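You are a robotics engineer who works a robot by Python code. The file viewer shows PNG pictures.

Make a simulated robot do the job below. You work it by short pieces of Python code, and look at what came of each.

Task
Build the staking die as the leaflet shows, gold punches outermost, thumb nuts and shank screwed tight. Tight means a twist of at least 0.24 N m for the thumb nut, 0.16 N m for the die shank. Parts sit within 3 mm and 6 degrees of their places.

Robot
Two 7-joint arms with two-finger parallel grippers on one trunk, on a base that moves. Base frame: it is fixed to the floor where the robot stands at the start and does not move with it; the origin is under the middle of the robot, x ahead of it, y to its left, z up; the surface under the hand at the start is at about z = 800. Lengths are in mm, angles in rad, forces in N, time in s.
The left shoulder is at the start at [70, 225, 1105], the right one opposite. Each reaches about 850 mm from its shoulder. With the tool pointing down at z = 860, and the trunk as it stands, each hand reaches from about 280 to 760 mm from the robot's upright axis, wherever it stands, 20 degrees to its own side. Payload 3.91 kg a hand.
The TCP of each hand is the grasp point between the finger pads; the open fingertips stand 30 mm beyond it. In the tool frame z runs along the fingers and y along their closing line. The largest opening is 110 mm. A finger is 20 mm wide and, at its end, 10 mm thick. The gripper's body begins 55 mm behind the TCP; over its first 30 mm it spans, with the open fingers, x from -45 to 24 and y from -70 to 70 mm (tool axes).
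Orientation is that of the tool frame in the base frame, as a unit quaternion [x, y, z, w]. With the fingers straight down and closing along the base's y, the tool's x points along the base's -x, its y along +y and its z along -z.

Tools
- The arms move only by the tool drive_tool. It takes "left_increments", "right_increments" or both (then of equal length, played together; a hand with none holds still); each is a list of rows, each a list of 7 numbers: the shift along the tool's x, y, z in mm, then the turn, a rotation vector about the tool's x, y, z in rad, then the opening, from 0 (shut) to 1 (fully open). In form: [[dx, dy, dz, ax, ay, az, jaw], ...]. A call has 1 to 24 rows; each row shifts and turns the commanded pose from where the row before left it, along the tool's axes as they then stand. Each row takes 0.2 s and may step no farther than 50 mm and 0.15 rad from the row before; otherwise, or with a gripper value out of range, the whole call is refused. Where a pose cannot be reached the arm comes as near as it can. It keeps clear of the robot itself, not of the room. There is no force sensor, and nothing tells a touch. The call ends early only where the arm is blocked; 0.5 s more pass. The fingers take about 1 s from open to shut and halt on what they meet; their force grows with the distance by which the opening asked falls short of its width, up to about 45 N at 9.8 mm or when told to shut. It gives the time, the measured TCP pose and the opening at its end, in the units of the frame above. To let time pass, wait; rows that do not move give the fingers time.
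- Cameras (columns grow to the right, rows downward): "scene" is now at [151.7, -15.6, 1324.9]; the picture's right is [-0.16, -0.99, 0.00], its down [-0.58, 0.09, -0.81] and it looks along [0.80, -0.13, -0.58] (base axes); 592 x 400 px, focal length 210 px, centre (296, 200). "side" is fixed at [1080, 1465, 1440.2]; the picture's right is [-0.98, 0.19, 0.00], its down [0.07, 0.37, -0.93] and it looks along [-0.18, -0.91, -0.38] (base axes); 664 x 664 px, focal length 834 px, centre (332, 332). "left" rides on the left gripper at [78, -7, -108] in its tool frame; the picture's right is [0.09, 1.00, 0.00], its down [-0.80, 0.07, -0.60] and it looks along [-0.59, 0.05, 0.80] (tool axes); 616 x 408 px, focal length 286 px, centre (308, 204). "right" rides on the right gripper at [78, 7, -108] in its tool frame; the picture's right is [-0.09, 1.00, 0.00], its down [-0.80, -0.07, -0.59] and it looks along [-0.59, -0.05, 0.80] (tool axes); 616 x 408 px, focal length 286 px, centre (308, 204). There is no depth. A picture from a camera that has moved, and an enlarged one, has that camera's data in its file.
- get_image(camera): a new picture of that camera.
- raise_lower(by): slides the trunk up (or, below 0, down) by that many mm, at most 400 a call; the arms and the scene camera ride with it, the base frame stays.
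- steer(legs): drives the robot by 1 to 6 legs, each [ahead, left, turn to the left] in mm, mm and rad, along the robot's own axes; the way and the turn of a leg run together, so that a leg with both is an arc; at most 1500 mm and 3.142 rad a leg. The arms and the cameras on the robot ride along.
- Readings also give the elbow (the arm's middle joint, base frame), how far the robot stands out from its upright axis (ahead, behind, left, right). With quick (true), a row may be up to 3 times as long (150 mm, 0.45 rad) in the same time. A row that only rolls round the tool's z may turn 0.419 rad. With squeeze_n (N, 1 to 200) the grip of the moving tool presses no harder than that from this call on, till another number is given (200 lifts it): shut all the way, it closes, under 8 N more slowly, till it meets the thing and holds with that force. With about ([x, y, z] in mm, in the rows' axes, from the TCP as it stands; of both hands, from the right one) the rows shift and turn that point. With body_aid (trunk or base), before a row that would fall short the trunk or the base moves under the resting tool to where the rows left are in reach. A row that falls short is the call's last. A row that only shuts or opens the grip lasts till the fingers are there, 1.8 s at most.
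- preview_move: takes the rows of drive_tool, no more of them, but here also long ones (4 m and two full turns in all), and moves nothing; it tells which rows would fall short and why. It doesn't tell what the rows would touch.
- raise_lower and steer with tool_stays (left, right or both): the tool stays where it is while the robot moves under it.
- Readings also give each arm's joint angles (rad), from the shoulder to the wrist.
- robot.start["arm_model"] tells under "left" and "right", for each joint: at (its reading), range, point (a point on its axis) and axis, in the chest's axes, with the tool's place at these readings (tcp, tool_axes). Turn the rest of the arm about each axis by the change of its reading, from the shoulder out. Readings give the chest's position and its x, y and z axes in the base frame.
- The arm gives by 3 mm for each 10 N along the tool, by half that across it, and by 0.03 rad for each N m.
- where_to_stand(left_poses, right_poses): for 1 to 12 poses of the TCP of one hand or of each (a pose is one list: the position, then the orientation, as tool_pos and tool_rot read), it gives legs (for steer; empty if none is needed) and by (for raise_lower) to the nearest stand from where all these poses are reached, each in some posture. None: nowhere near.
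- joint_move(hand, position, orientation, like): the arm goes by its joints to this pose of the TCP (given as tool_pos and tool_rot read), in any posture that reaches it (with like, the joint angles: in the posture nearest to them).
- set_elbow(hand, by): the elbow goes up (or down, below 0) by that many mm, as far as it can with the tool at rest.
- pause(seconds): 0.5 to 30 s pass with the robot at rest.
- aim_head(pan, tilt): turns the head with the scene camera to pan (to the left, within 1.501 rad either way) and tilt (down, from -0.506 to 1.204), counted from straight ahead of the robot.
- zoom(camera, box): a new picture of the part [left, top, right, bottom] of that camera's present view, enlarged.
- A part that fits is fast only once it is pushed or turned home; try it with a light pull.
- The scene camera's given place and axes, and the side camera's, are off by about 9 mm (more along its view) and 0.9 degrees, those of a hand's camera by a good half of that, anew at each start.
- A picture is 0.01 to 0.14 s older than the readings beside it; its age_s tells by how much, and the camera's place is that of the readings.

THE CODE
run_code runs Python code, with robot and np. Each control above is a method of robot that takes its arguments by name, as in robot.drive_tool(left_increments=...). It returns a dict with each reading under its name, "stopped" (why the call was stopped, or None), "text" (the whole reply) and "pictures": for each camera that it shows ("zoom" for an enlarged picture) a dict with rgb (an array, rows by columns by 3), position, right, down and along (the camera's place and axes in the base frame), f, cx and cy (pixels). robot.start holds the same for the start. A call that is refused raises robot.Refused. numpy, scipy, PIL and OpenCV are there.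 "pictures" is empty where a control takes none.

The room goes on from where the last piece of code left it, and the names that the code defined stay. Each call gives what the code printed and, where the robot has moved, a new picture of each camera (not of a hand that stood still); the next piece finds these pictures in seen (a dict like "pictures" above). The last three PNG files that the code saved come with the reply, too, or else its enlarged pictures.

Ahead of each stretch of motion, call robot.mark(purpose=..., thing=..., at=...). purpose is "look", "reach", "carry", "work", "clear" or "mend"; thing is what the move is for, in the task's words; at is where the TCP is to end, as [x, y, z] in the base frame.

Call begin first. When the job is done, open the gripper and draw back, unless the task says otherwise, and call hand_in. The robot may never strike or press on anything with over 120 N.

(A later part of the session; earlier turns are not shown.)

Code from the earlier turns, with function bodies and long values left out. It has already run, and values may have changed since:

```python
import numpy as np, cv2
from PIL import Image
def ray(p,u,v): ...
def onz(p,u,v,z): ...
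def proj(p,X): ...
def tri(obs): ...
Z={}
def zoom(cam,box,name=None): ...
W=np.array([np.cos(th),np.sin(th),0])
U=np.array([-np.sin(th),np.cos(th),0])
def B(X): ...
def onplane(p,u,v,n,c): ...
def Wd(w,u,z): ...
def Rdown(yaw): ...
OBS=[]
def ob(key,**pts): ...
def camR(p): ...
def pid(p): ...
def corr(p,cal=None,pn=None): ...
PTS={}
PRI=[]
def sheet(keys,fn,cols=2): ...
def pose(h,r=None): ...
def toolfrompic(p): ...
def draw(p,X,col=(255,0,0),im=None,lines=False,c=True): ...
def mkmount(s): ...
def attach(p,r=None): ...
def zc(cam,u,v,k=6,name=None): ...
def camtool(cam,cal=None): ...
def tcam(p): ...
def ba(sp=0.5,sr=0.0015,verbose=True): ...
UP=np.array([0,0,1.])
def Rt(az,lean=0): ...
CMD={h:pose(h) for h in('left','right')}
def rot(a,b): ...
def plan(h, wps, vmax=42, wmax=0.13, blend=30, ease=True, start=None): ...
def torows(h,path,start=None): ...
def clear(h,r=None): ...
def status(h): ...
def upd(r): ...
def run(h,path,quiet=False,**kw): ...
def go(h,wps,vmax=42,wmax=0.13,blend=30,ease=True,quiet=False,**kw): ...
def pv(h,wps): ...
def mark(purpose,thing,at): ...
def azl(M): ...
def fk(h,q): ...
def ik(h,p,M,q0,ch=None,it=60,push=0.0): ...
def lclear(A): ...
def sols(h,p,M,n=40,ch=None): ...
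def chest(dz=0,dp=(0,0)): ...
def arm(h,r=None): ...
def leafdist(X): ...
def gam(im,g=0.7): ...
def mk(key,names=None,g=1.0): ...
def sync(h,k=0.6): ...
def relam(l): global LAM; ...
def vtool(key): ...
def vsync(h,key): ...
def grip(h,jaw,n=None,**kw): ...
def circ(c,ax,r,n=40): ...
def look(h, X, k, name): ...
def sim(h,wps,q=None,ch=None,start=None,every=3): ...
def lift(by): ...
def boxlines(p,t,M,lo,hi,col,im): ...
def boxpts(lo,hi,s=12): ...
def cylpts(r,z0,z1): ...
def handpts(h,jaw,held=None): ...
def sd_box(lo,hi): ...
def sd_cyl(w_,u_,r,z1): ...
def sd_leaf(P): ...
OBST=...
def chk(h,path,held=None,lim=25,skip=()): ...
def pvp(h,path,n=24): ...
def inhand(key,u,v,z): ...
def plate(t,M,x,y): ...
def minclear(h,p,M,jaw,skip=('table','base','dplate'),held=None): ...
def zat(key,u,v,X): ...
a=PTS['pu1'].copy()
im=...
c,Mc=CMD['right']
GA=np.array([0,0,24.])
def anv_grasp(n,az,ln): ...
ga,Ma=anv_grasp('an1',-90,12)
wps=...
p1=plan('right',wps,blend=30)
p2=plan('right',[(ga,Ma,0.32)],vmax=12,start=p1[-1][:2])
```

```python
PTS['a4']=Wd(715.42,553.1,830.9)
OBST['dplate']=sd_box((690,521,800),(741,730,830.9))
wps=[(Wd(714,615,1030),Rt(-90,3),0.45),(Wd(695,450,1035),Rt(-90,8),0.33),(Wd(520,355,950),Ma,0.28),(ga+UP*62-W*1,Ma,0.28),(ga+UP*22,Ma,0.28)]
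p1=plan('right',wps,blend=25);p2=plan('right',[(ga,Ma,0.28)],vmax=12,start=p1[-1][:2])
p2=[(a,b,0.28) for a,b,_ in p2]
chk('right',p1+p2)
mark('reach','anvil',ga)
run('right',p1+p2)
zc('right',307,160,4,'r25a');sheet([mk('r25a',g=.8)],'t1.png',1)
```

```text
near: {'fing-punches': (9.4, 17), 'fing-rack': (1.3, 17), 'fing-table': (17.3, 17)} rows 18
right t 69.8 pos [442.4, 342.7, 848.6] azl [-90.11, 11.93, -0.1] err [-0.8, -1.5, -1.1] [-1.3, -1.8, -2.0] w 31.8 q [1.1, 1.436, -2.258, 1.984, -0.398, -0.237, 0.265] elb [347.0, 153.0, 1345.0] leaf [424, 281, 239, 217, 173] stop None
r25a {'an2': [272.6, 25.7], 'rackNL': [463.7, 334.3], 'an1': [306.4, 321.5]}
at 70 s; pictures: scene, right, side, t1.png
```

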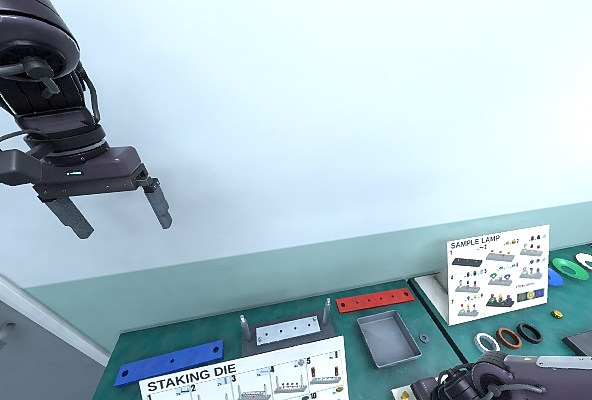

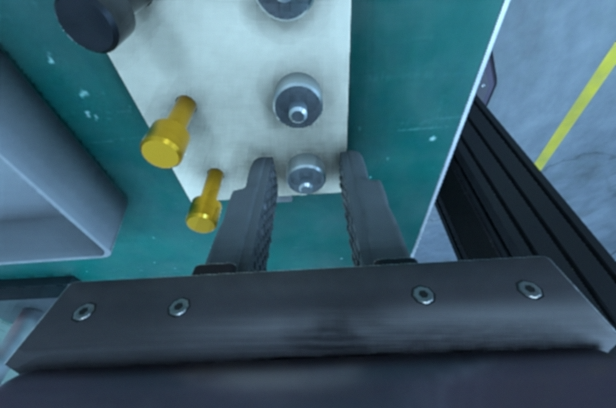

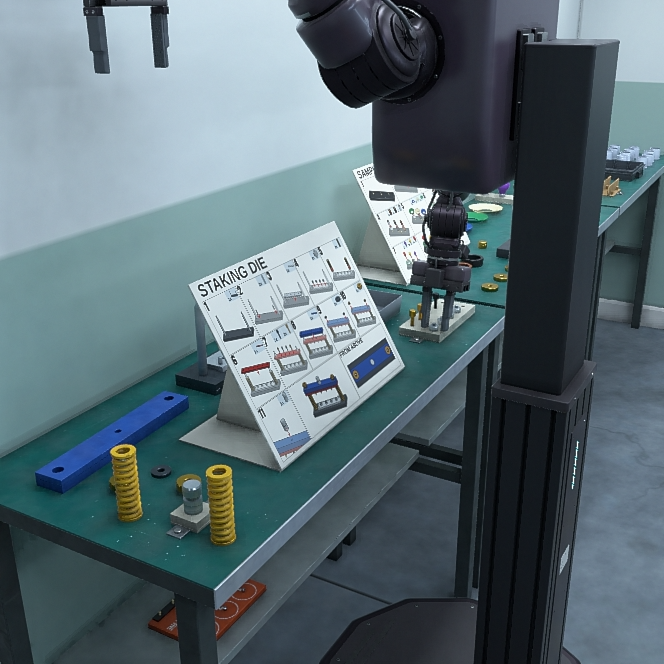

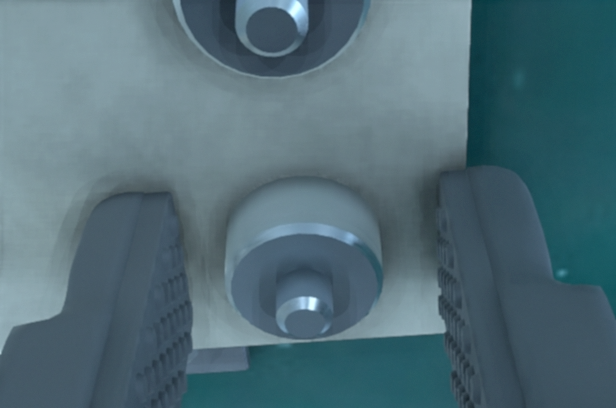

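```python
ob('r25a',an1=(304.5,323.5),an2=(271.5,30))
c,Mc=CMD['right']
run('right',[(c+W*0.9+U*1.0+UP*0.7,Mc,0.0)],squeeze_n=30)
zc('right',307,160,4,'r26a');sheet([mk('r26a',g=.8)],'t1.png',1)
```

```text
right t 70.7 pos [443.2, 345.2, 849.6] azl [-90.1, 12.23, 0.01] err [-0.9, 0.1, -0.8] [4.0, 0.2, -1.8] w 18.7 q [1.098, 1.435, -2.257, 1.983, -0.398, -0.23, 0.267] elb [347.0, 153.0, 1345.0] leaf [424, 281, 239, 217, 170] stop None
r26a {'an2': [279.9, 9.6], 'rackNL': [469.7, 323.9], 'an1': [312.2, 310.6]}
at 71 s; pictures: scene, right, side, t1.png
```

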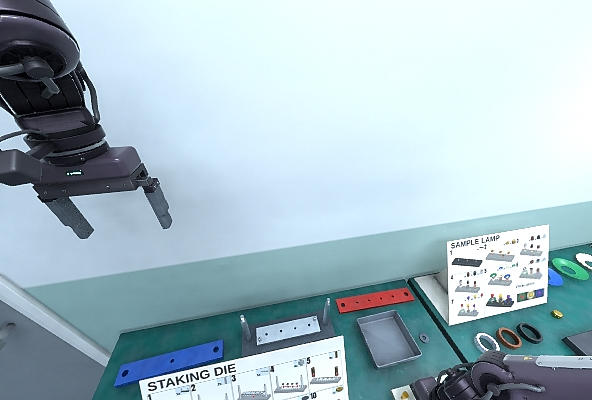

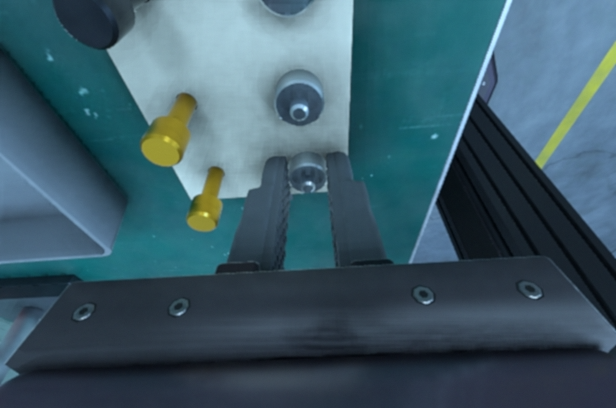

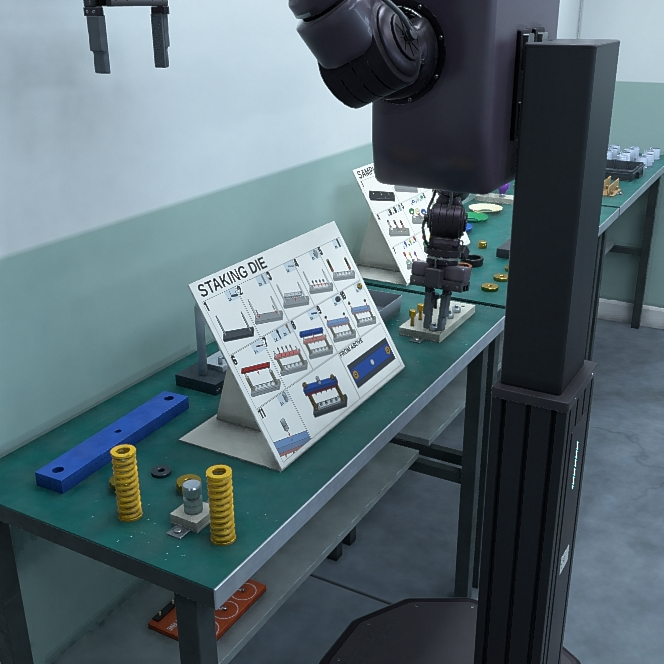

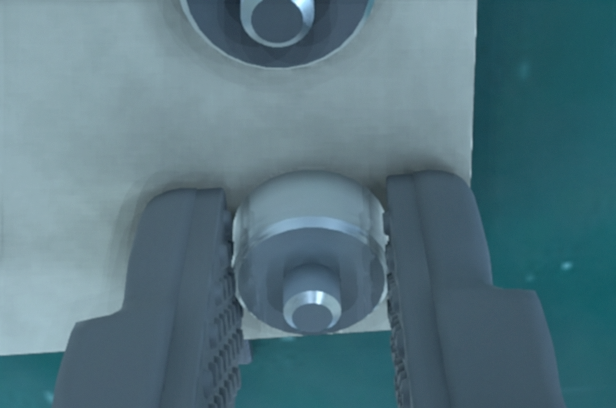

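```python
ob('r26a',an1=(312.5,318),an2=(276,17,1.5))
ba(verbose=('an1','an2','an3','an4'))
def held_vert(key,u,v,ztop,L):
    t,M=vtool(key);X=onz(corr(Z[key]),u,v,ztop);top=M.T@(X-t);ax=M.T@(-UP);ax[1]=0;print('in hand',top,ax);return top,ax,top+ax*L
atop,aax,aseat=held_vert('r26a',312.5,318,PTS['an1'][2],PTS['an1'][2]-817.5)
def carry_anvil(hole,M_,mids,so=19):
    t0,M0=CMD['right'];tg=PTS[hole]-M_@aseat
    p1=plan('right',[(t0+UP*20,M0)],vmax=11,ease=False)
    away=M_[:,2].copy();away[2]=0;away=-away*25
    p2=plan('right',[(t0+UP*62,M0)]+mids+[(tg+UP*110+away,M_),(tg+UP*50,M_),(tg+UP*so,M_)],blend=22,start=p1[-1][:2],wmax=0.145)
    b=chk('right',p1+p2,held=boxpts((-10,-10,20),(10,10,42)),lim=20)
    return p1+p2
path=carry_anvil('a1',Ma,[(Wd(540,360,965),Ma),(Wd(700,455,1040),Ma),(Wd(715,640,1040),Ma)])
if pvp('right',path):
    mark('carry','anvil',PTS['a1']-Ma@aseat);run('right',path)
    def anview(key,hole):
        p=look('right',PTS[hole]+UP*13,4,key);im=mk(key,g=.8);q=tcam(p)
        im=draw(q,circ(atop,aax,2.4),im=im,lines=True,c=False);im=draw(p,circ(PTS[hole],UP,4.25),(0,255,0),im=im,lines=True)
        return im
    sheet([anview('r27a','a1')],'t1.png',1)
```

```text
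cost 50.1 n 235
left [-1.32, 0.92, 9.25] [1.1, 1.4, 0.6] sd [0.33, 0.32, 0.53] [1.4, 1.4, 1.3]
right [-0.48, -1.87, 9.15] [3.8, 4.8, -5.8] sd [0.22, 0.25, 0.34] [1.2, 1.0, 0.9]
scene [-0.97, 3.22, 12.64] [-1.8, 9.3, 17.9] sd [1.76, 1.57, 1.42] [2.4, 2.4, 1.9]
side [-4.88, 0.28, -5.19] [7.5, 10.0, 10.8] sd [3.14, 3.93, 2.04] [2.4, 1.9, 1.7]
an4 [442.51, 229.07, 833.16] [0.33, 0.45, 0.48]
an3 [442.61, 269.44, 833.52] [0.36, 0.37, 0.46]
an2 [443.09, 308.9, 833.35] [0.3, 0.3, 0.43]
an1 [443.21, 349.4, 833.14] [0.36, 0.4, 0.46]
in hand [-1.86  0.09 16.38] [0.21 0.   0.98]
near: {'fing-rack': (12.0, 0), 'held-rack': (0.3, 0), 'held-table': (16.3, 0), 'held-dowL': (5.8, 19), 'fing-dowL': (11.2, 19), 'fing-dplate': (19.0, 19), 'held-base': (16.8, 19), 'held-dplate': (7.2, 19)} rows 20
every row is in reach
right t 75.1 pos [715.3, 693.2, 881.2] azl [-90.13, 11.98, -0.25] err [-0.6, 1.1, -0.1] [-0.3, -4.4, -2.3] w 18.3 q [1.175, 0.162, -1.829, 1.159, -0.937, -0.119, 0.949] elb [581.0, 413.0, 1266.0] leaf [224, 147, 129, 129, 139] stop None
r27a {'holeL': [404.8, 218.9], 'dowL': [414.1, 327.3], 'a1': [310.8, 145.2], 'eFL': [173.4, 319.3], 'eNL': [484.7, 299.4], 'dowL2': [415.3, 321.8]}
at 75 s; pictures: scene, right, side, t1.png
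```

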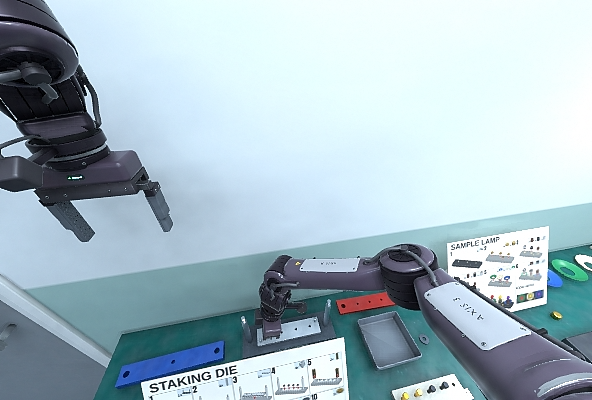

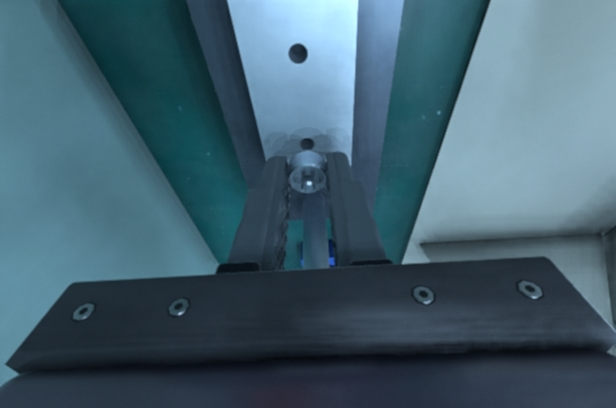

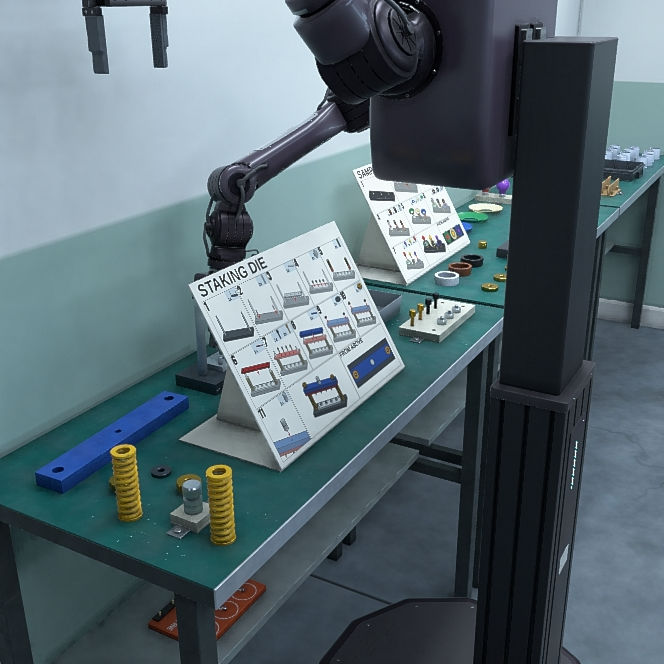

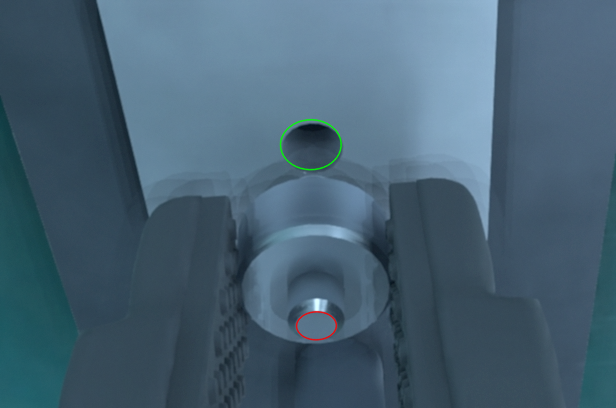

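```python
def darkhole(key,X,rad,ax=UP,show=False):
    # edge-based ellipse centre near the predicted circle
    p=Z[key];q=corr(p);g=cv2.GaussianBlur(np.array(p['rgb']).astype(np.float32).mean(2),(0,0),1.0)
    C_=np.array([proj(q,x) for x in circ(X,ax,rad,60)]);c0=proj(q,X);best=(-1e9,)
    from scipy.ndimage import map_coordinates as mc
    d=C_-C_.mean(0);n=d/np.linalg.norm(d,axis=1)[:,None]
    def score(v):
        P=C_.mean(0)+v[:2]+d*v[2]-0.5;a=mc(g,(P+1.5*n)[:,::-1].T,order=1,mode='nearest')-mc(g,(P-1.5*n)[:,::-1].T,order=1,mode='nearest');return np.mean(np.sign(a)*np.sqrt(np.abs(a)))
    rg=max(8,int(np.abs(d).max()*0.6))
    for s in (0.94,1,1.06):
        for dx in range(-rg,rg+1,2):
            for dy in range(-rg,rg+1,2): best=max(best,(score(np.array([dx,dy,s])),dx,dy,s))
    from scipy.optimize import minimize
    x0=np.array(best[1:],float);r_=minimize(lambda v:-score(v),x0,method='Nelder-Mead',options=dict(initial_simplex=np.vstack([x0,x0+np.diag([1,1,.03])]),xatol=.02,fatol=.002))
    print('hole',key,np.round(c0,1),'->',np.round(c0+r_.x[:2],1),'dia',round(2*rad*r_.x[2],2),'score',round(-r_.fun,1));return tuple(c0+r_.x[:2])
ob('r27a',a1=darkhole('r27a',PTS['a1'],4.25))
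look('right',PTS['a2'],5,'r27b');ob('r27b',a2=darkhole('r27b',PTS['a2'],4.25))
ba(verbose=('a1','a2'))
def seat(h,key,X,M_,pt,first=4.5,so=11,over=2.0,what='anvil'):
    vsync(h,key);tg=X-M_@pt
    go(h,[(tg+UP*so,M_),(tg+UP*first,M_)],vmax=5,blend=2)
    e=(pose(h)[0]-CMD[h][0])[2]
    if e>2.8: print('NOT IN?',e);return False
    go(h,[(tg-UP*over,M_)],vmax=5);print('above seat',(pose(h)[0]-tg)[2]);return True
seat('right','r27a',PTS['a1'],Ma,aseat,first=3.5)
zc('right',307,160,4,'r28a');zc('left',215,38,6,'l28');sheet([mk('r28a',g=.8),mk('l28',[])],'t1.png')
```

```text
hole r27a [310.8 145.2] -> [312.7 148.5] dia 8.4 score 5.4
hole r27b [313.5 203.6] -> [316.7 211.1] dia 8.5 score 8.6
cost 50.6 n 237
left [-1.33, 0.93, 9.24] [1.2, 1.4, 0.6] sd [0.33, 0.31, 0.53] [1.3, 1.4, 1.3]
right [-0.5, -1.88, 9.13] [3.7, 4.9, -5.8] sd [0.22, 0.25, 0.34] [1.2, 0.9, 0.9]
scene [-0.93, 3.21, 12.6] [-1.8, 9.2, 18.0] sd [1.76, 1.57, 1.42] [2.4, 2.4, 1.9]
side [-4.77, 0.18, -5.24] [7.5, 9.9, 10.9] sd [3.13, 3.92, 2.03] [2.4, 1.9, 1.6]
a2 [715.66, 649.23, 831.17] [0.32, 0.32, 0.73]
a1 [715.79, 697.32, 831.19] [0.37, 0.36, 0.69]
vsync [-0.2  0.6 -0.1] [ 1.15 -4.74 -1.93]
right t 76.4 pos [716.0, 692.4, 864.5] azl [-90.07, 12.11, 0.31] err [0.1, 0.2, -1.5] [2.0, 5.5, -1.2] w 18.3 q [1.145, 0.14, -1.841, 1.094, -0.915, -0.099, 0.916] elb [579.0, 417.0, 1261.0] leaf [214, 136, 131, 131, 147] stop None
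right t 77.1 pos [715.7, 690.9, 862.8] azl [-90.2, 12.13, 0.07] err [-0.2, -1.3, 2.3] [2.2, 1.2, -3.5] w 18.3 q [1.141, 0.134, -1.843, 1.084, -0.911, -0.099, 0.911] elb [580.0, 422.0, 1255.0] leaf [213, 134, 129, 129, 146] stop None
above seat 0.33049406143823035
r28a {'holeL': [409.2, 296.6], 'a1': [310.5, 232.0], 'eFL': [164.2, 403.7], 'eNL': [494.7, 382.1]}
l28 {}
at 77 s; pictures: scene, right, side, t1.png
```

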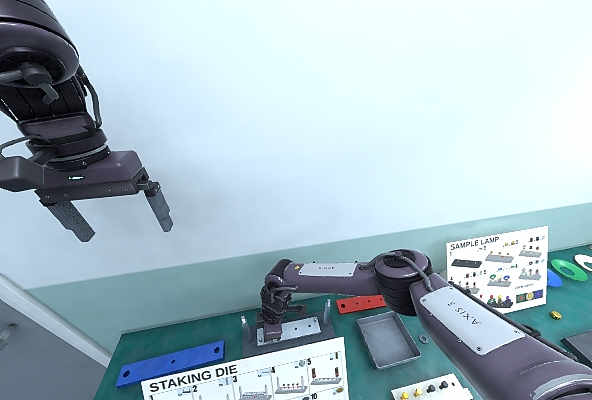

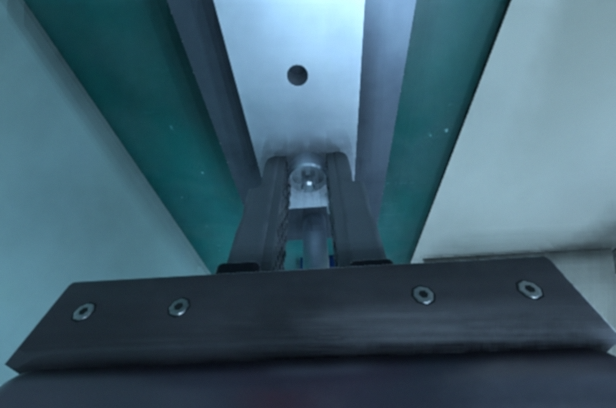

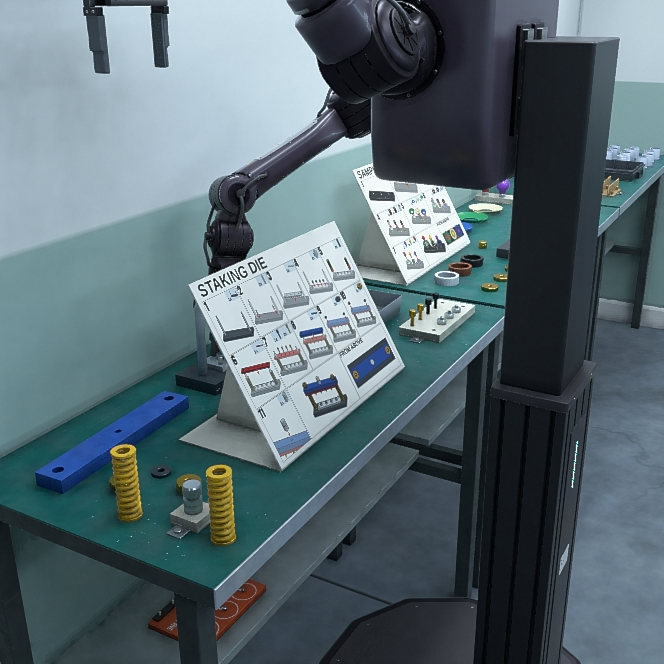

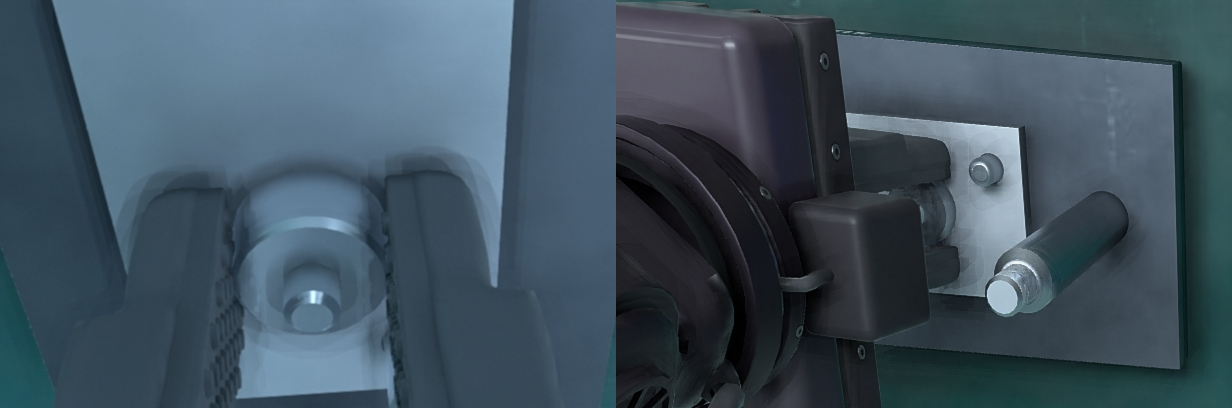

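```python
def fetch(n,M2,g2,what,jaw=0.28,ease_up=1.5,zs=1035,pre=None):
    c,Mc=CMD['right'];away=-Mc[:,2].copy();away[2]=0
    mark('clear',what,c+UP*100)
    run('right',[(c+UP*ease_up,Mc,jaw)],quiet=True)
    sync('right',0.3);c,Mc=CMD['right'];b=B(c)
    mid=pre if pre is not None else [(Wd(712,min(b[1]-25,640),zs-5),Mc),(Wd(695,450,zs),M2)]
    bg=B(g2)
    wps=[(c+UP*45+away*8,Mc),(c+UP*110+away*25,Mc)]+mid+[(Wd(bg[0]+75,0.35*450+0.65*bg[1]-20,955),M2),(g2+UP*62,M2),(g2+UP*22,M2)]
    p1=plan('right',wps,blend=22,wmax=0.145);p2=plan('right',[(g2,M2)],vmax=12,start=p1[-1][:2])
    path=[(a,b,jaw) for a,b,_ in p1+p2]
    bb=chk('right',path,lim=18)
    bad=[k for k,v in bb.items() if v[0]<4 and k[1] not in('rack','dplate','table')]
    if bad or not pvp('right',path): print('CHECK',bad);return path
    mark('reach',what,g2);run('right',path)
g2,M2=anv_grasp('an2',-90,0);g2=g2+UP*0.3
fetch('an2',M2,g2,'anvil')
zc('right',307,160,4,'r29a');zc('scene',285,330,5,'s29');sheet([mk('r29a',g=.8),mk('s29',[])],'t1.png')
```

```text
near: {'fing-dowL': (12.9, 0), 'fing-punches': (9.5, 21), 'fing-rack': (1.6, 21), 'fing-table': (17.6, 21)} rows 22
every row is in reach
right t 83.1 pos [441.3, 308.7, 848.7] azl [-89.87, 0.0, 0.0] err [-1.8, -0.2, 0.1] [0.0, 0.0, 2.2] w 30.5 q [1.038, 1.414, -2.19, 1.977, -0.471, -0.447, 0.3] elb [350.0, 152.0, 1345.0] leaf [428, 274, 235, 223, 207] stop None
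r29a {'an2': [302.6, 313.4]}
s29 {}
at 83 s; pictures: scene, right, side, t1.png
```

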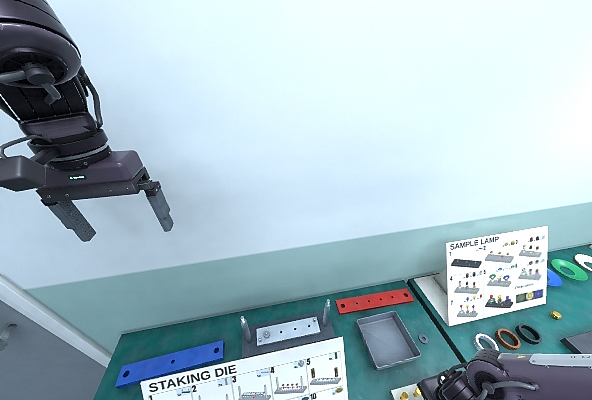

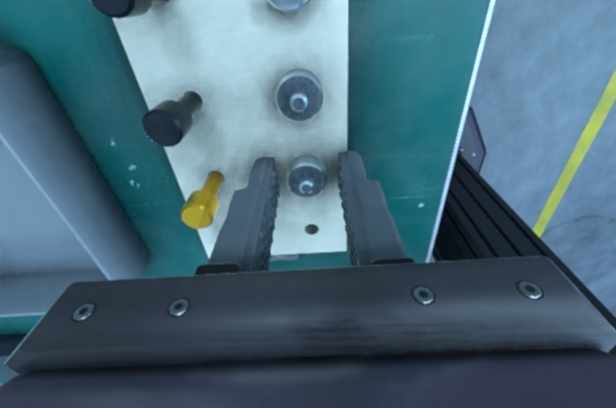

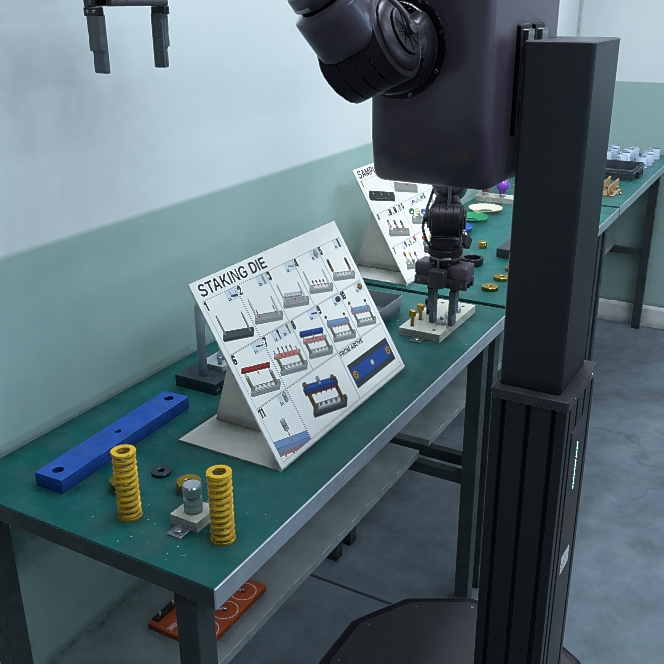

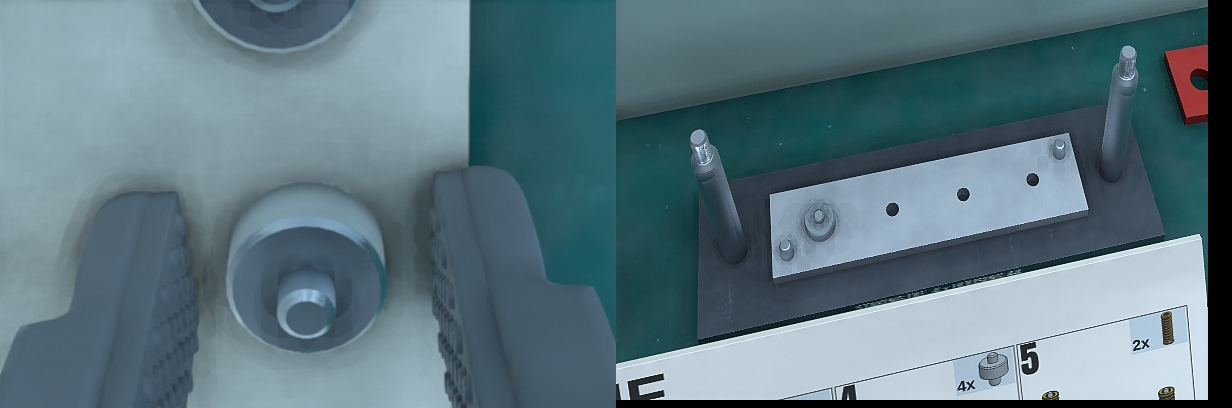

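```python
ob('r29a',an2=(305,319))
c,Mc=CMD['right']
run('right',[(c+W*0.9,Mc,0.0)],squeeze_n=30)
zc('right',307,160,4,'r30a');sheet([mk('r30a',g=.8)],'t1.png',1)
```

```text
right t 84.4 pos [443.8, 307.4, 849.2] azl [-89.87, 0.25, 0.27] err [-0.2, -1.5, 0.6] [4.3, 4.6, 2.2] w 18.5 q [1.042, 1.41, -2.185, 1.974, -0.482, -0.44, 0.305] elb [352.0, 152.0, 1346.0] leaf [428, 273, 234, 222, 208] stop None
r30a {'an2': [317.4, 314.8]}
at 84 s; pictures: scene, right, side, t1.png
```

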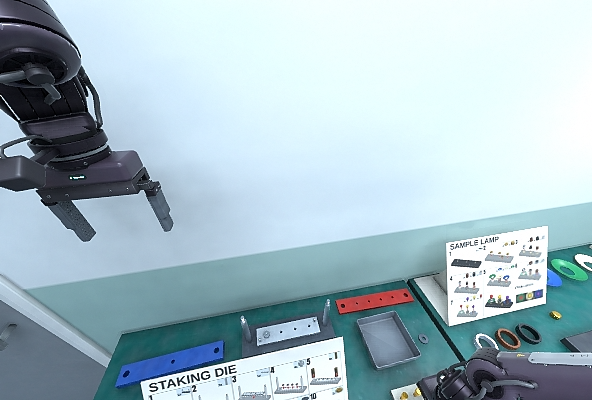

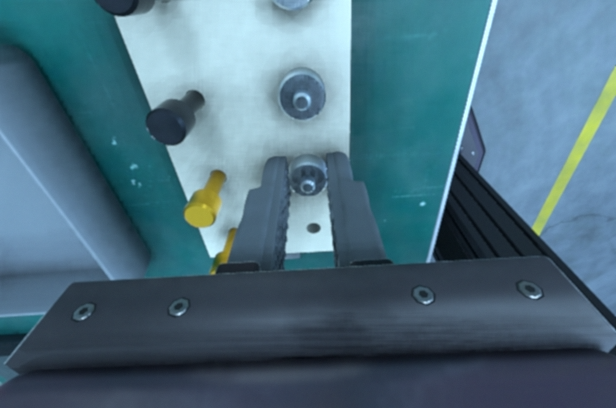

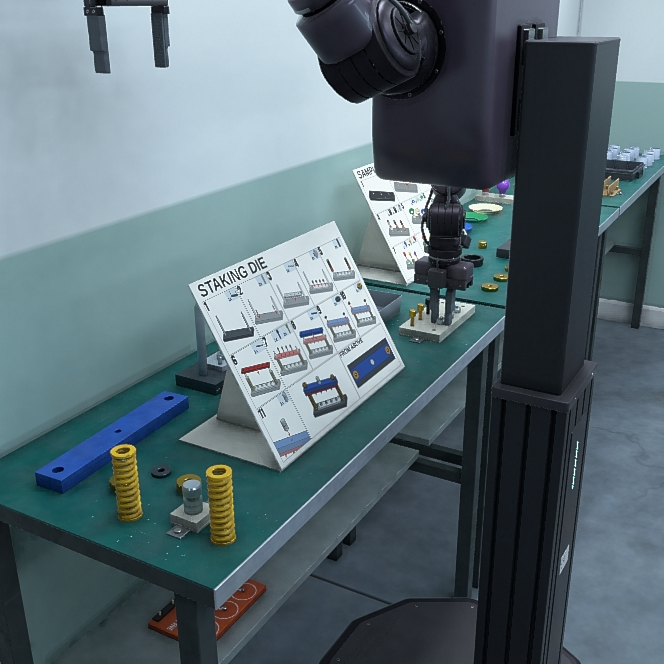

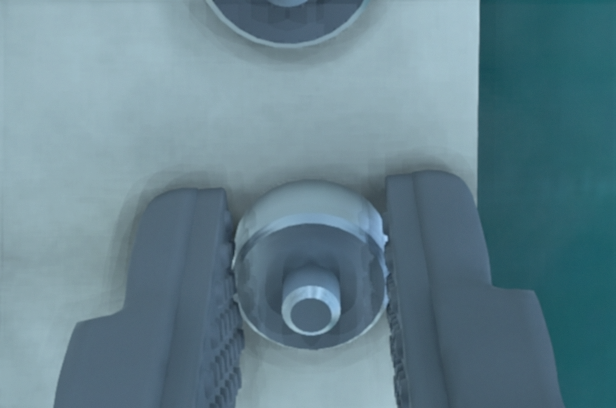

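```python
atop,aax,aseat=held_vert('r30a',311.5,315.5,PTS['an2'][2],PTS['an2'][2]-817.5)
M3=Rt(-100,0)
path=carry_anvil('a2',M3,[(Wd(540,345,965),M2),(Wd(700,455,1035),M3),(Wd(715,620,1030),M3)],so=26)
if pvp('right',path):
    mark('carry','anvil',PTS['a2']-M3@aseat);run('right',path)
    im=anview('r31a','a2');look('right',PTS['a3'],5,'r31b')
    sheet([im,mk('r31b')],'t1.png')
    ob('r31a',a2=darkhole('r31a',PTS['a2'],4.25));ob('r31b',a3=darkhole('r31b',PTS['a3'],4.25))
```

```text
in hand [-1.05  0.03 15.71] [0. 0. 1.]
near: {'fing-rack': (11.6, 0), 'held-rack': (-0.4, 0), 'held-table': (15.6, 0), 'held-postR': (15.4, 12), 'held-dplate': (15.8, 19)} rows 20
every row is in reach
right t 89.5 pos [716.2, 647.1, 884.8] azl [-99.9, -0.15, -0.07] err [0.7, -1.2, -3.9] [-2.7, -0.8, 1.7] w 18.5 q [1.306, 0.098, -2.021, 1.168, -1.033, -0.068, 1.271] elb [595.0, 430.0, 1298.0] leaf [248, 159, 131, 130, 137] stop None
r31a {'a2': [310.7, 157.4], 'a1': [379.0, 405.5]}
r31b {'a3': [315.1, 199.6]}
hole r31a [310.7 157.4] -> [303.5 156.5] dia 8.4 score 4.4
hole r31b [315.1 199.6] -> [306.  199.8] dia 8.49 score 10.0
at 90 s; pictures: scene, right, side, t1.png
```

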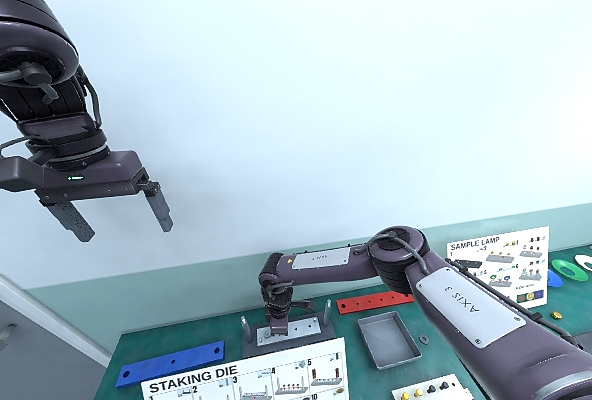

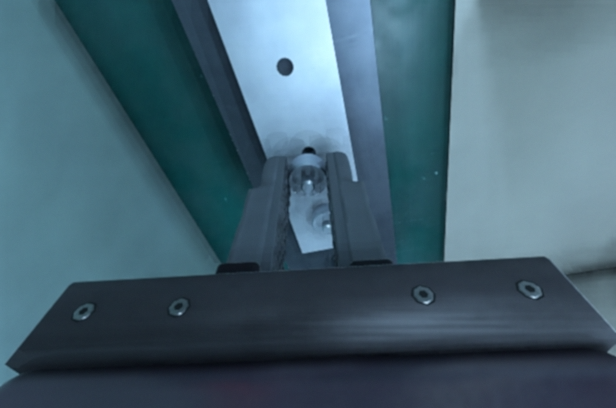

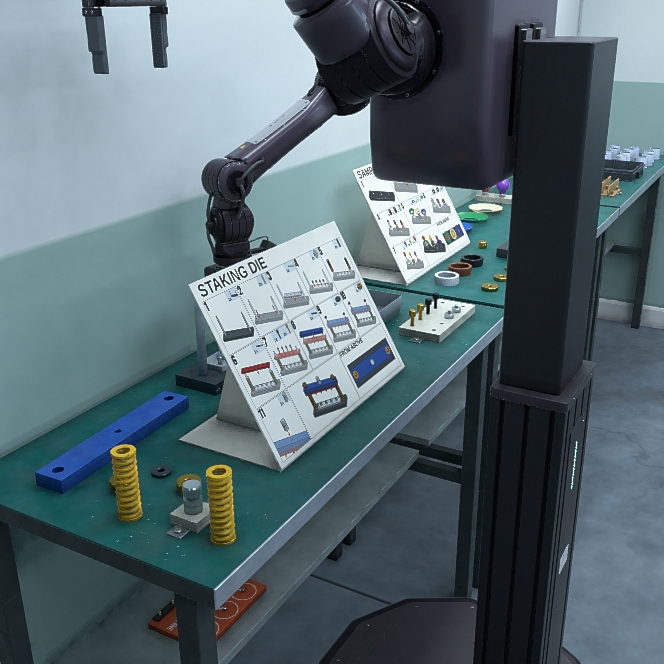

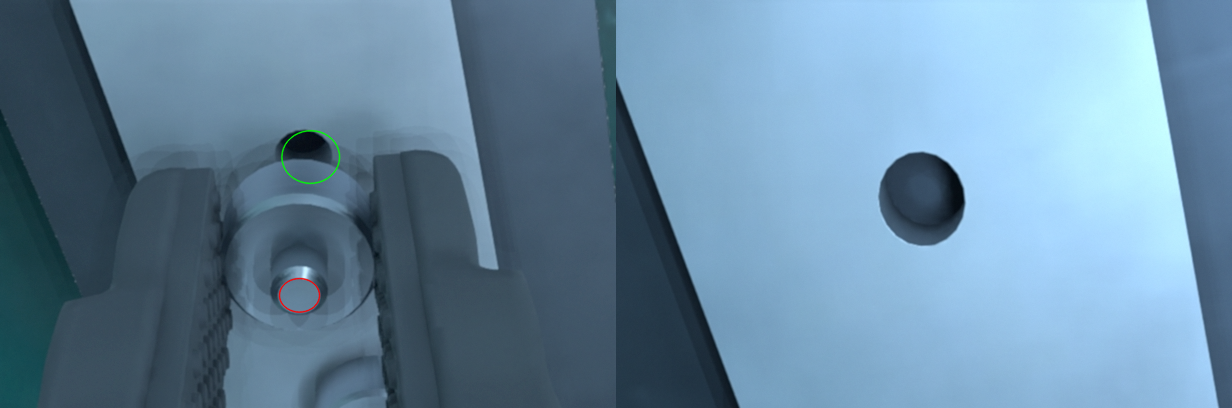

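```python
ba(verbose=False)
seat('right','r31a',PTS['a2'],M3,aseat,first=3.5)
zc('right',307,160,4,'r32a');zc('left',200,38,6,'l32');sheet([mk('r32a',g=.8),mk('l32',[])],'t1.png')
```

```text
cost 52.8 n 240
vsync [ 0.68 -0.91 -3.46] [-1.69  0.11  2.21]
right t 90.8 pos [715.5, 649.4, 868.7] azl [-99.9, -0.11, 0.04] err [-0.2, 1.2, 2.6] [-1.7, 1.0, 1.7] w 18.5 q [1.269, 0.073, -2.037, 1.108, -1.005, -0.07, 1.246] elb [591.0, 439.0, 1288.0] leaf [235, 148, 130, 130, 144] stop None
right t 91.5 pos [716.0, 648.8, 863.0] azl [-99.9, 0.0, 0.0] err [0.3, 0.6, 2.4] [0.0, 0.0, 1.7] w 18.5 q [1.257, 0.068, -2.04, 1.094, -0.997, -0.072, 1.239] elb [590.0, 437.0, 1284.0] leaf [231, 144, 129, 129, 145] stop None
above seat 0.40038696485589753
r32a {'a2': [312.4, 242.4]}
l32 {}
at 92 s; pictures: scene, right, side, t1.png
```

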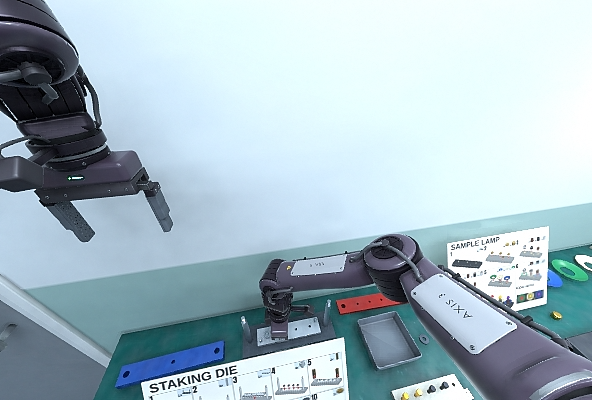

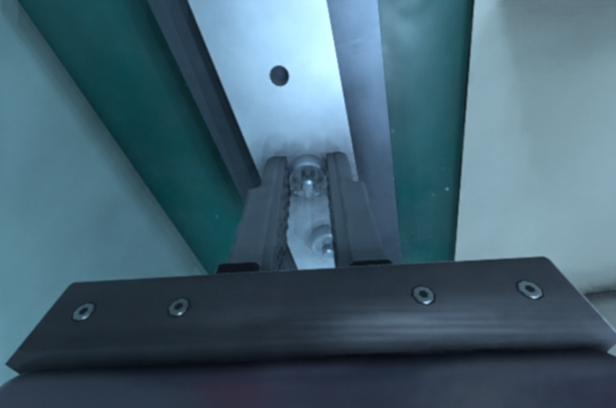

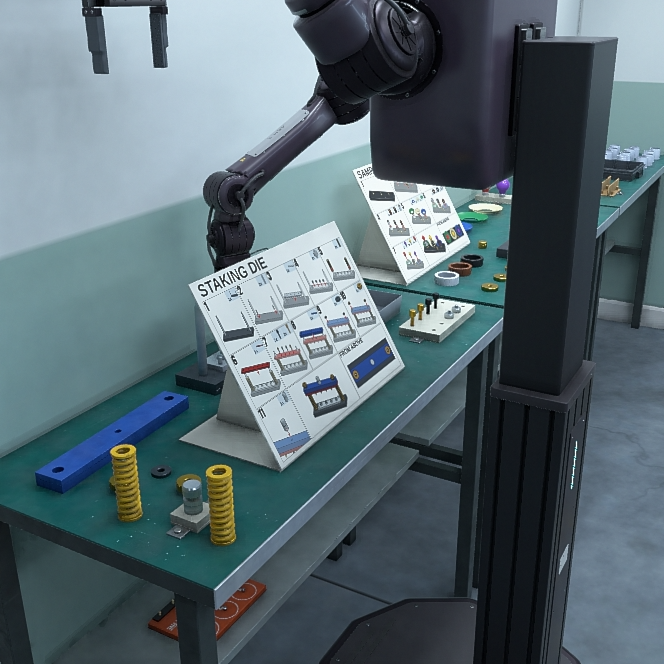

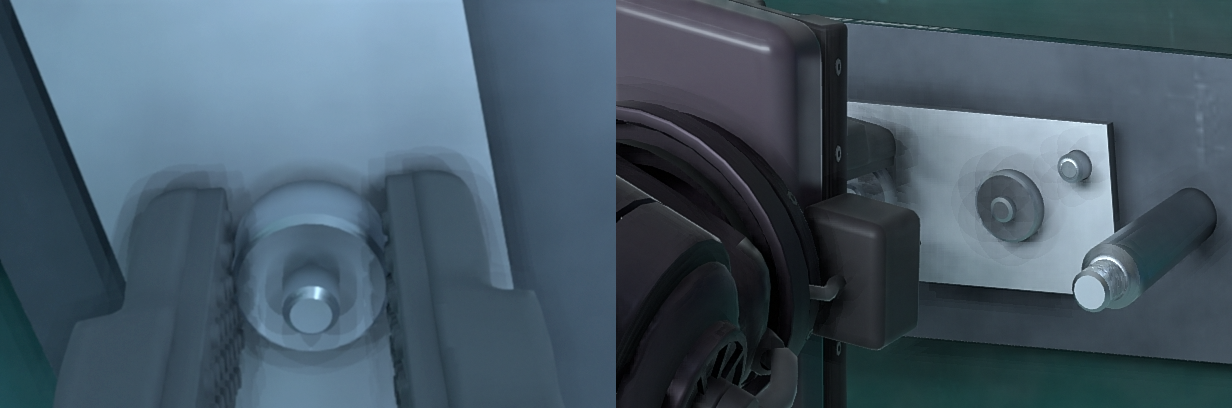

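```python
g2,M2=anv_grasp('an3',-90,0);g2=g2+UP*0.3+W*1.0
c,Mc=CMD['right']
fetch('an3',M2,g2,'anvil',pre=[(Wd(712,610,1030),Mc),(Wd(695,450,1035),M2)],ease_up=0.5)
zc('right',307,160,4,'r33a');zc('scene',285,330,5,'s33');sheet([mk('r33a',g=.8),mk('s33',[])],'t1.png')
```

```text
near: {'fing-punches': (9.0, 21), 'fing-rack': (1.6, 21), 'fing-table': (17.6, 21)} rows 22
every row is in reach
right t 97.9 pos [441.1, 270.9, 850.7] azl [-90.28, 0.05, 0.1] err [-2.5, 1.4, 2.1] [0.8, 1.8, -4.9] w 30.5 q [1.196, 1.494, -2.323, 1.939, -0.476, -0.36, 0.223] elb [334.0, 149.0, 1357.0] leaf [426, 307, 271, 261, 245] stop None
r33a {'an3': [300.6, 293.5]}
s33 {}
at 98 s; pictures: scene, right, side, t1.png
```

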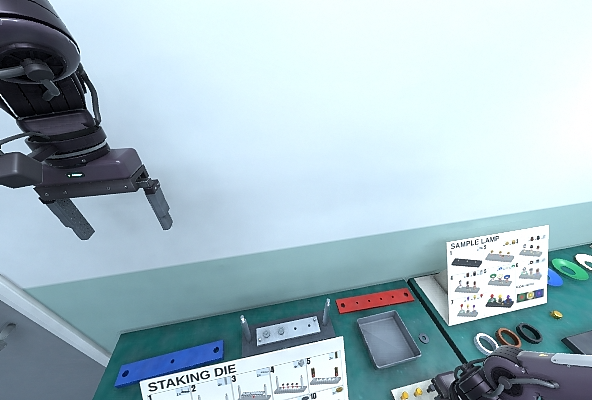

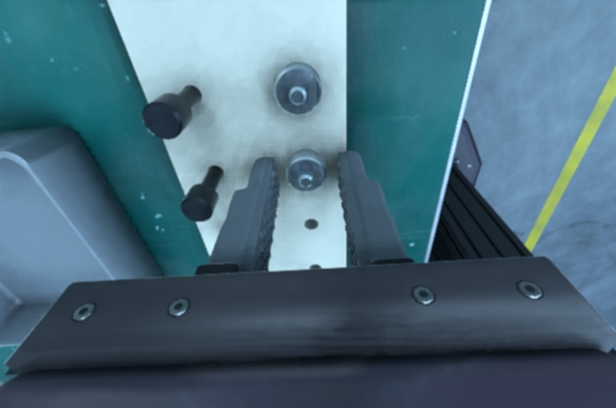

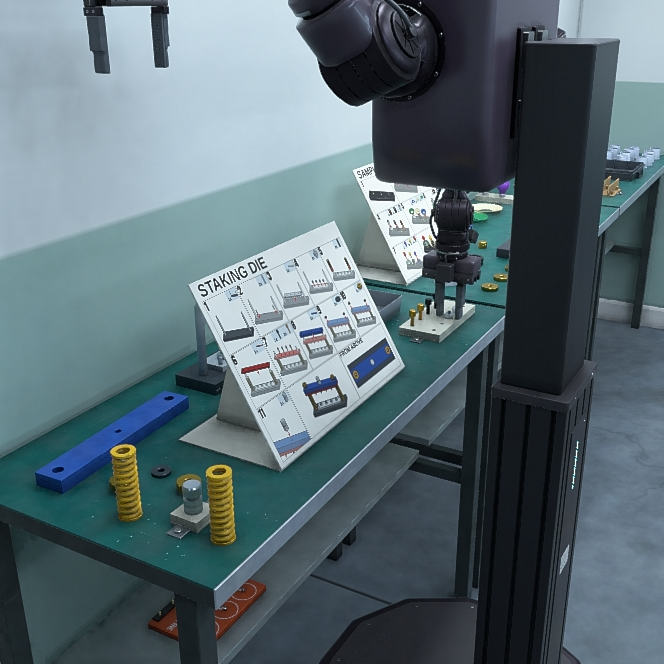

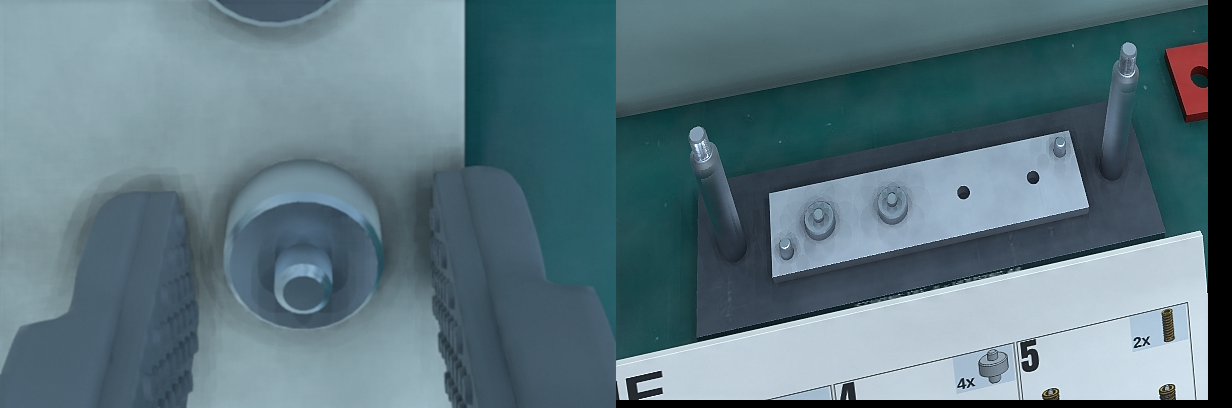

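```python
ob('r33a',an3=(303,294))
c,Mc=CMD['right']
run('right',[(c+W*1.0-U*1.2-UP*1.5,Mc,0.25),(c+W*1.0-U*1.2-UP*1.5,Mc,0.0)],squeeze_n=30)
zc('right',307,160,4,'r34a');sheet([mk('r34a',g=.8)],'t1.png',1)
```

```text
right t 99.2 pos [443.4, 268.8, 848.8] azl [-90.23, 0.25, 0.27] err [-1.2, 0.5, 1.7] [4.3, 4.6, -4.1] w 18.7 q [1.166, 1.492, -2.286, 1.932, -0.485, -0.349, 0.225] elb [333.0, 147.0, 1353.0] leaf [424, 305, 269, 259, 247] stop None
r34a {'an3': [317.2, 306.8]}
at 99 s; pictures: scene, right, side, t1.png
```

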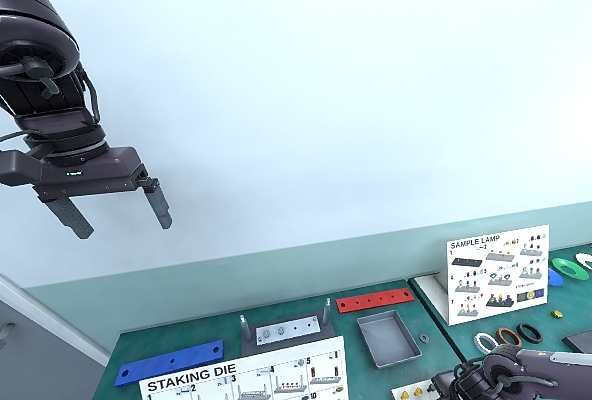

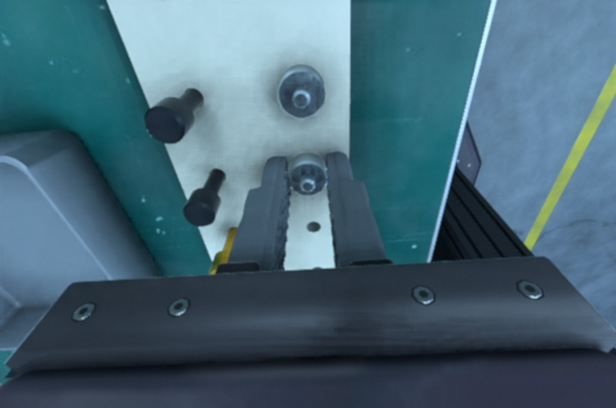

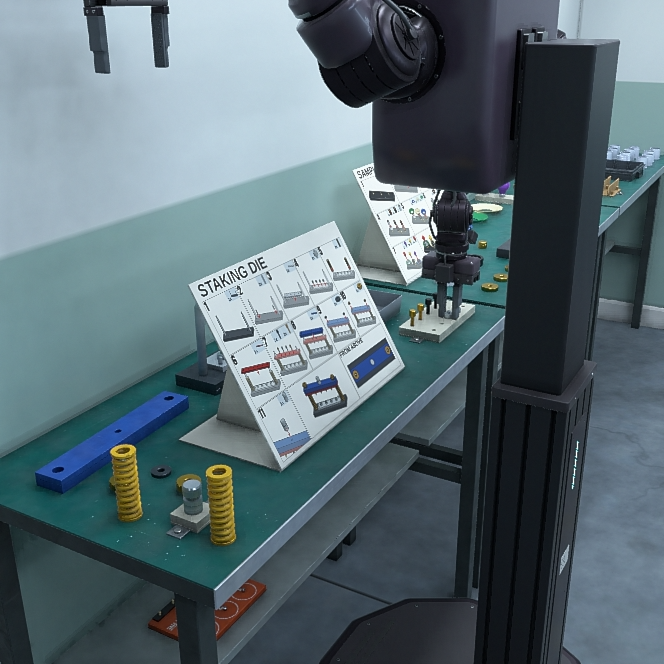

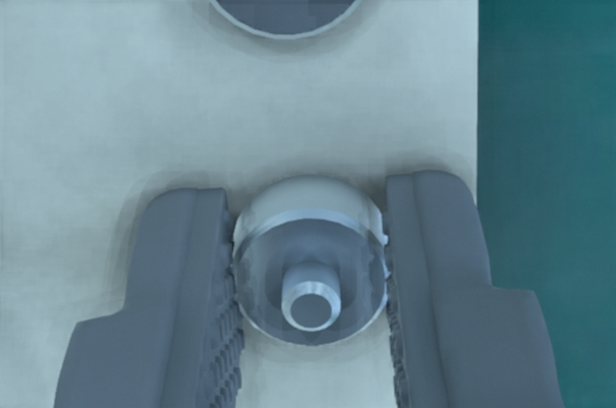

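```python
atop,aax,aseat=held_vert('r34a',311,311,833.3,15.8)
M3=Rt(-122,0)
path=carry_anvil('a3',M3,[(Wd(545,320,965),M2),(Wd(700,445,1040),Rt(-105)),(Wd(715,580,1038),M3)],so=26)
if pvp('right',path):
    mark('carry','anvil',PTS['a3']-M3@aseat);run('right',path)
    im=anview('r35a','a3');look('right',PTS['a4'],5,'r35b')
    sheet([im,mk('r35b')],'t1.png')
    ob('r35a',a3=darkhole('r35a',PTS['a3'],4.25));ob('r35b',a4=darkhole('r35b',PTS['a4'],4.25))
```

```text
in hand [-0.36  0.03 15.66] [0. 0. 1.]
near: {'fing-rack': (10.1, 0), 'held-rack': (-1.9, 0), 'held-table': (14.1, 0), 'held-dplate': (15.6, 18)} rows 19
every row is in reach
right t 104.1 pos [715.1, 601.7, 891.3] azl [-121.89, -0.1, 0.13] err [-0.4, 0.9, 2.8] [-0.2, 2.8, 1.9] w 18.7 q [1.309, 0.255, -1.972, 1.286, -1.054, -0.119, 1.595] elb [589.0, 384.0, 1300.0] leaf [269, 164, 131, 130, 135] stop None
r35a {'a3': [304.3, 157.9], 'a2': [472.9, 369.0]}
r35b {'holeR': [90.9, 74.0], 'a4': [301.6, 193.3]}
hole r35a [304.3 157.9] -> [310.7 165.1] dia 8.39 score 7.2
hole r35b [301.6 193.3] -> [309.4 205. ] dia 8.47 score 8.7
at 104 s; pictures: scene, right, side, t1.png
```

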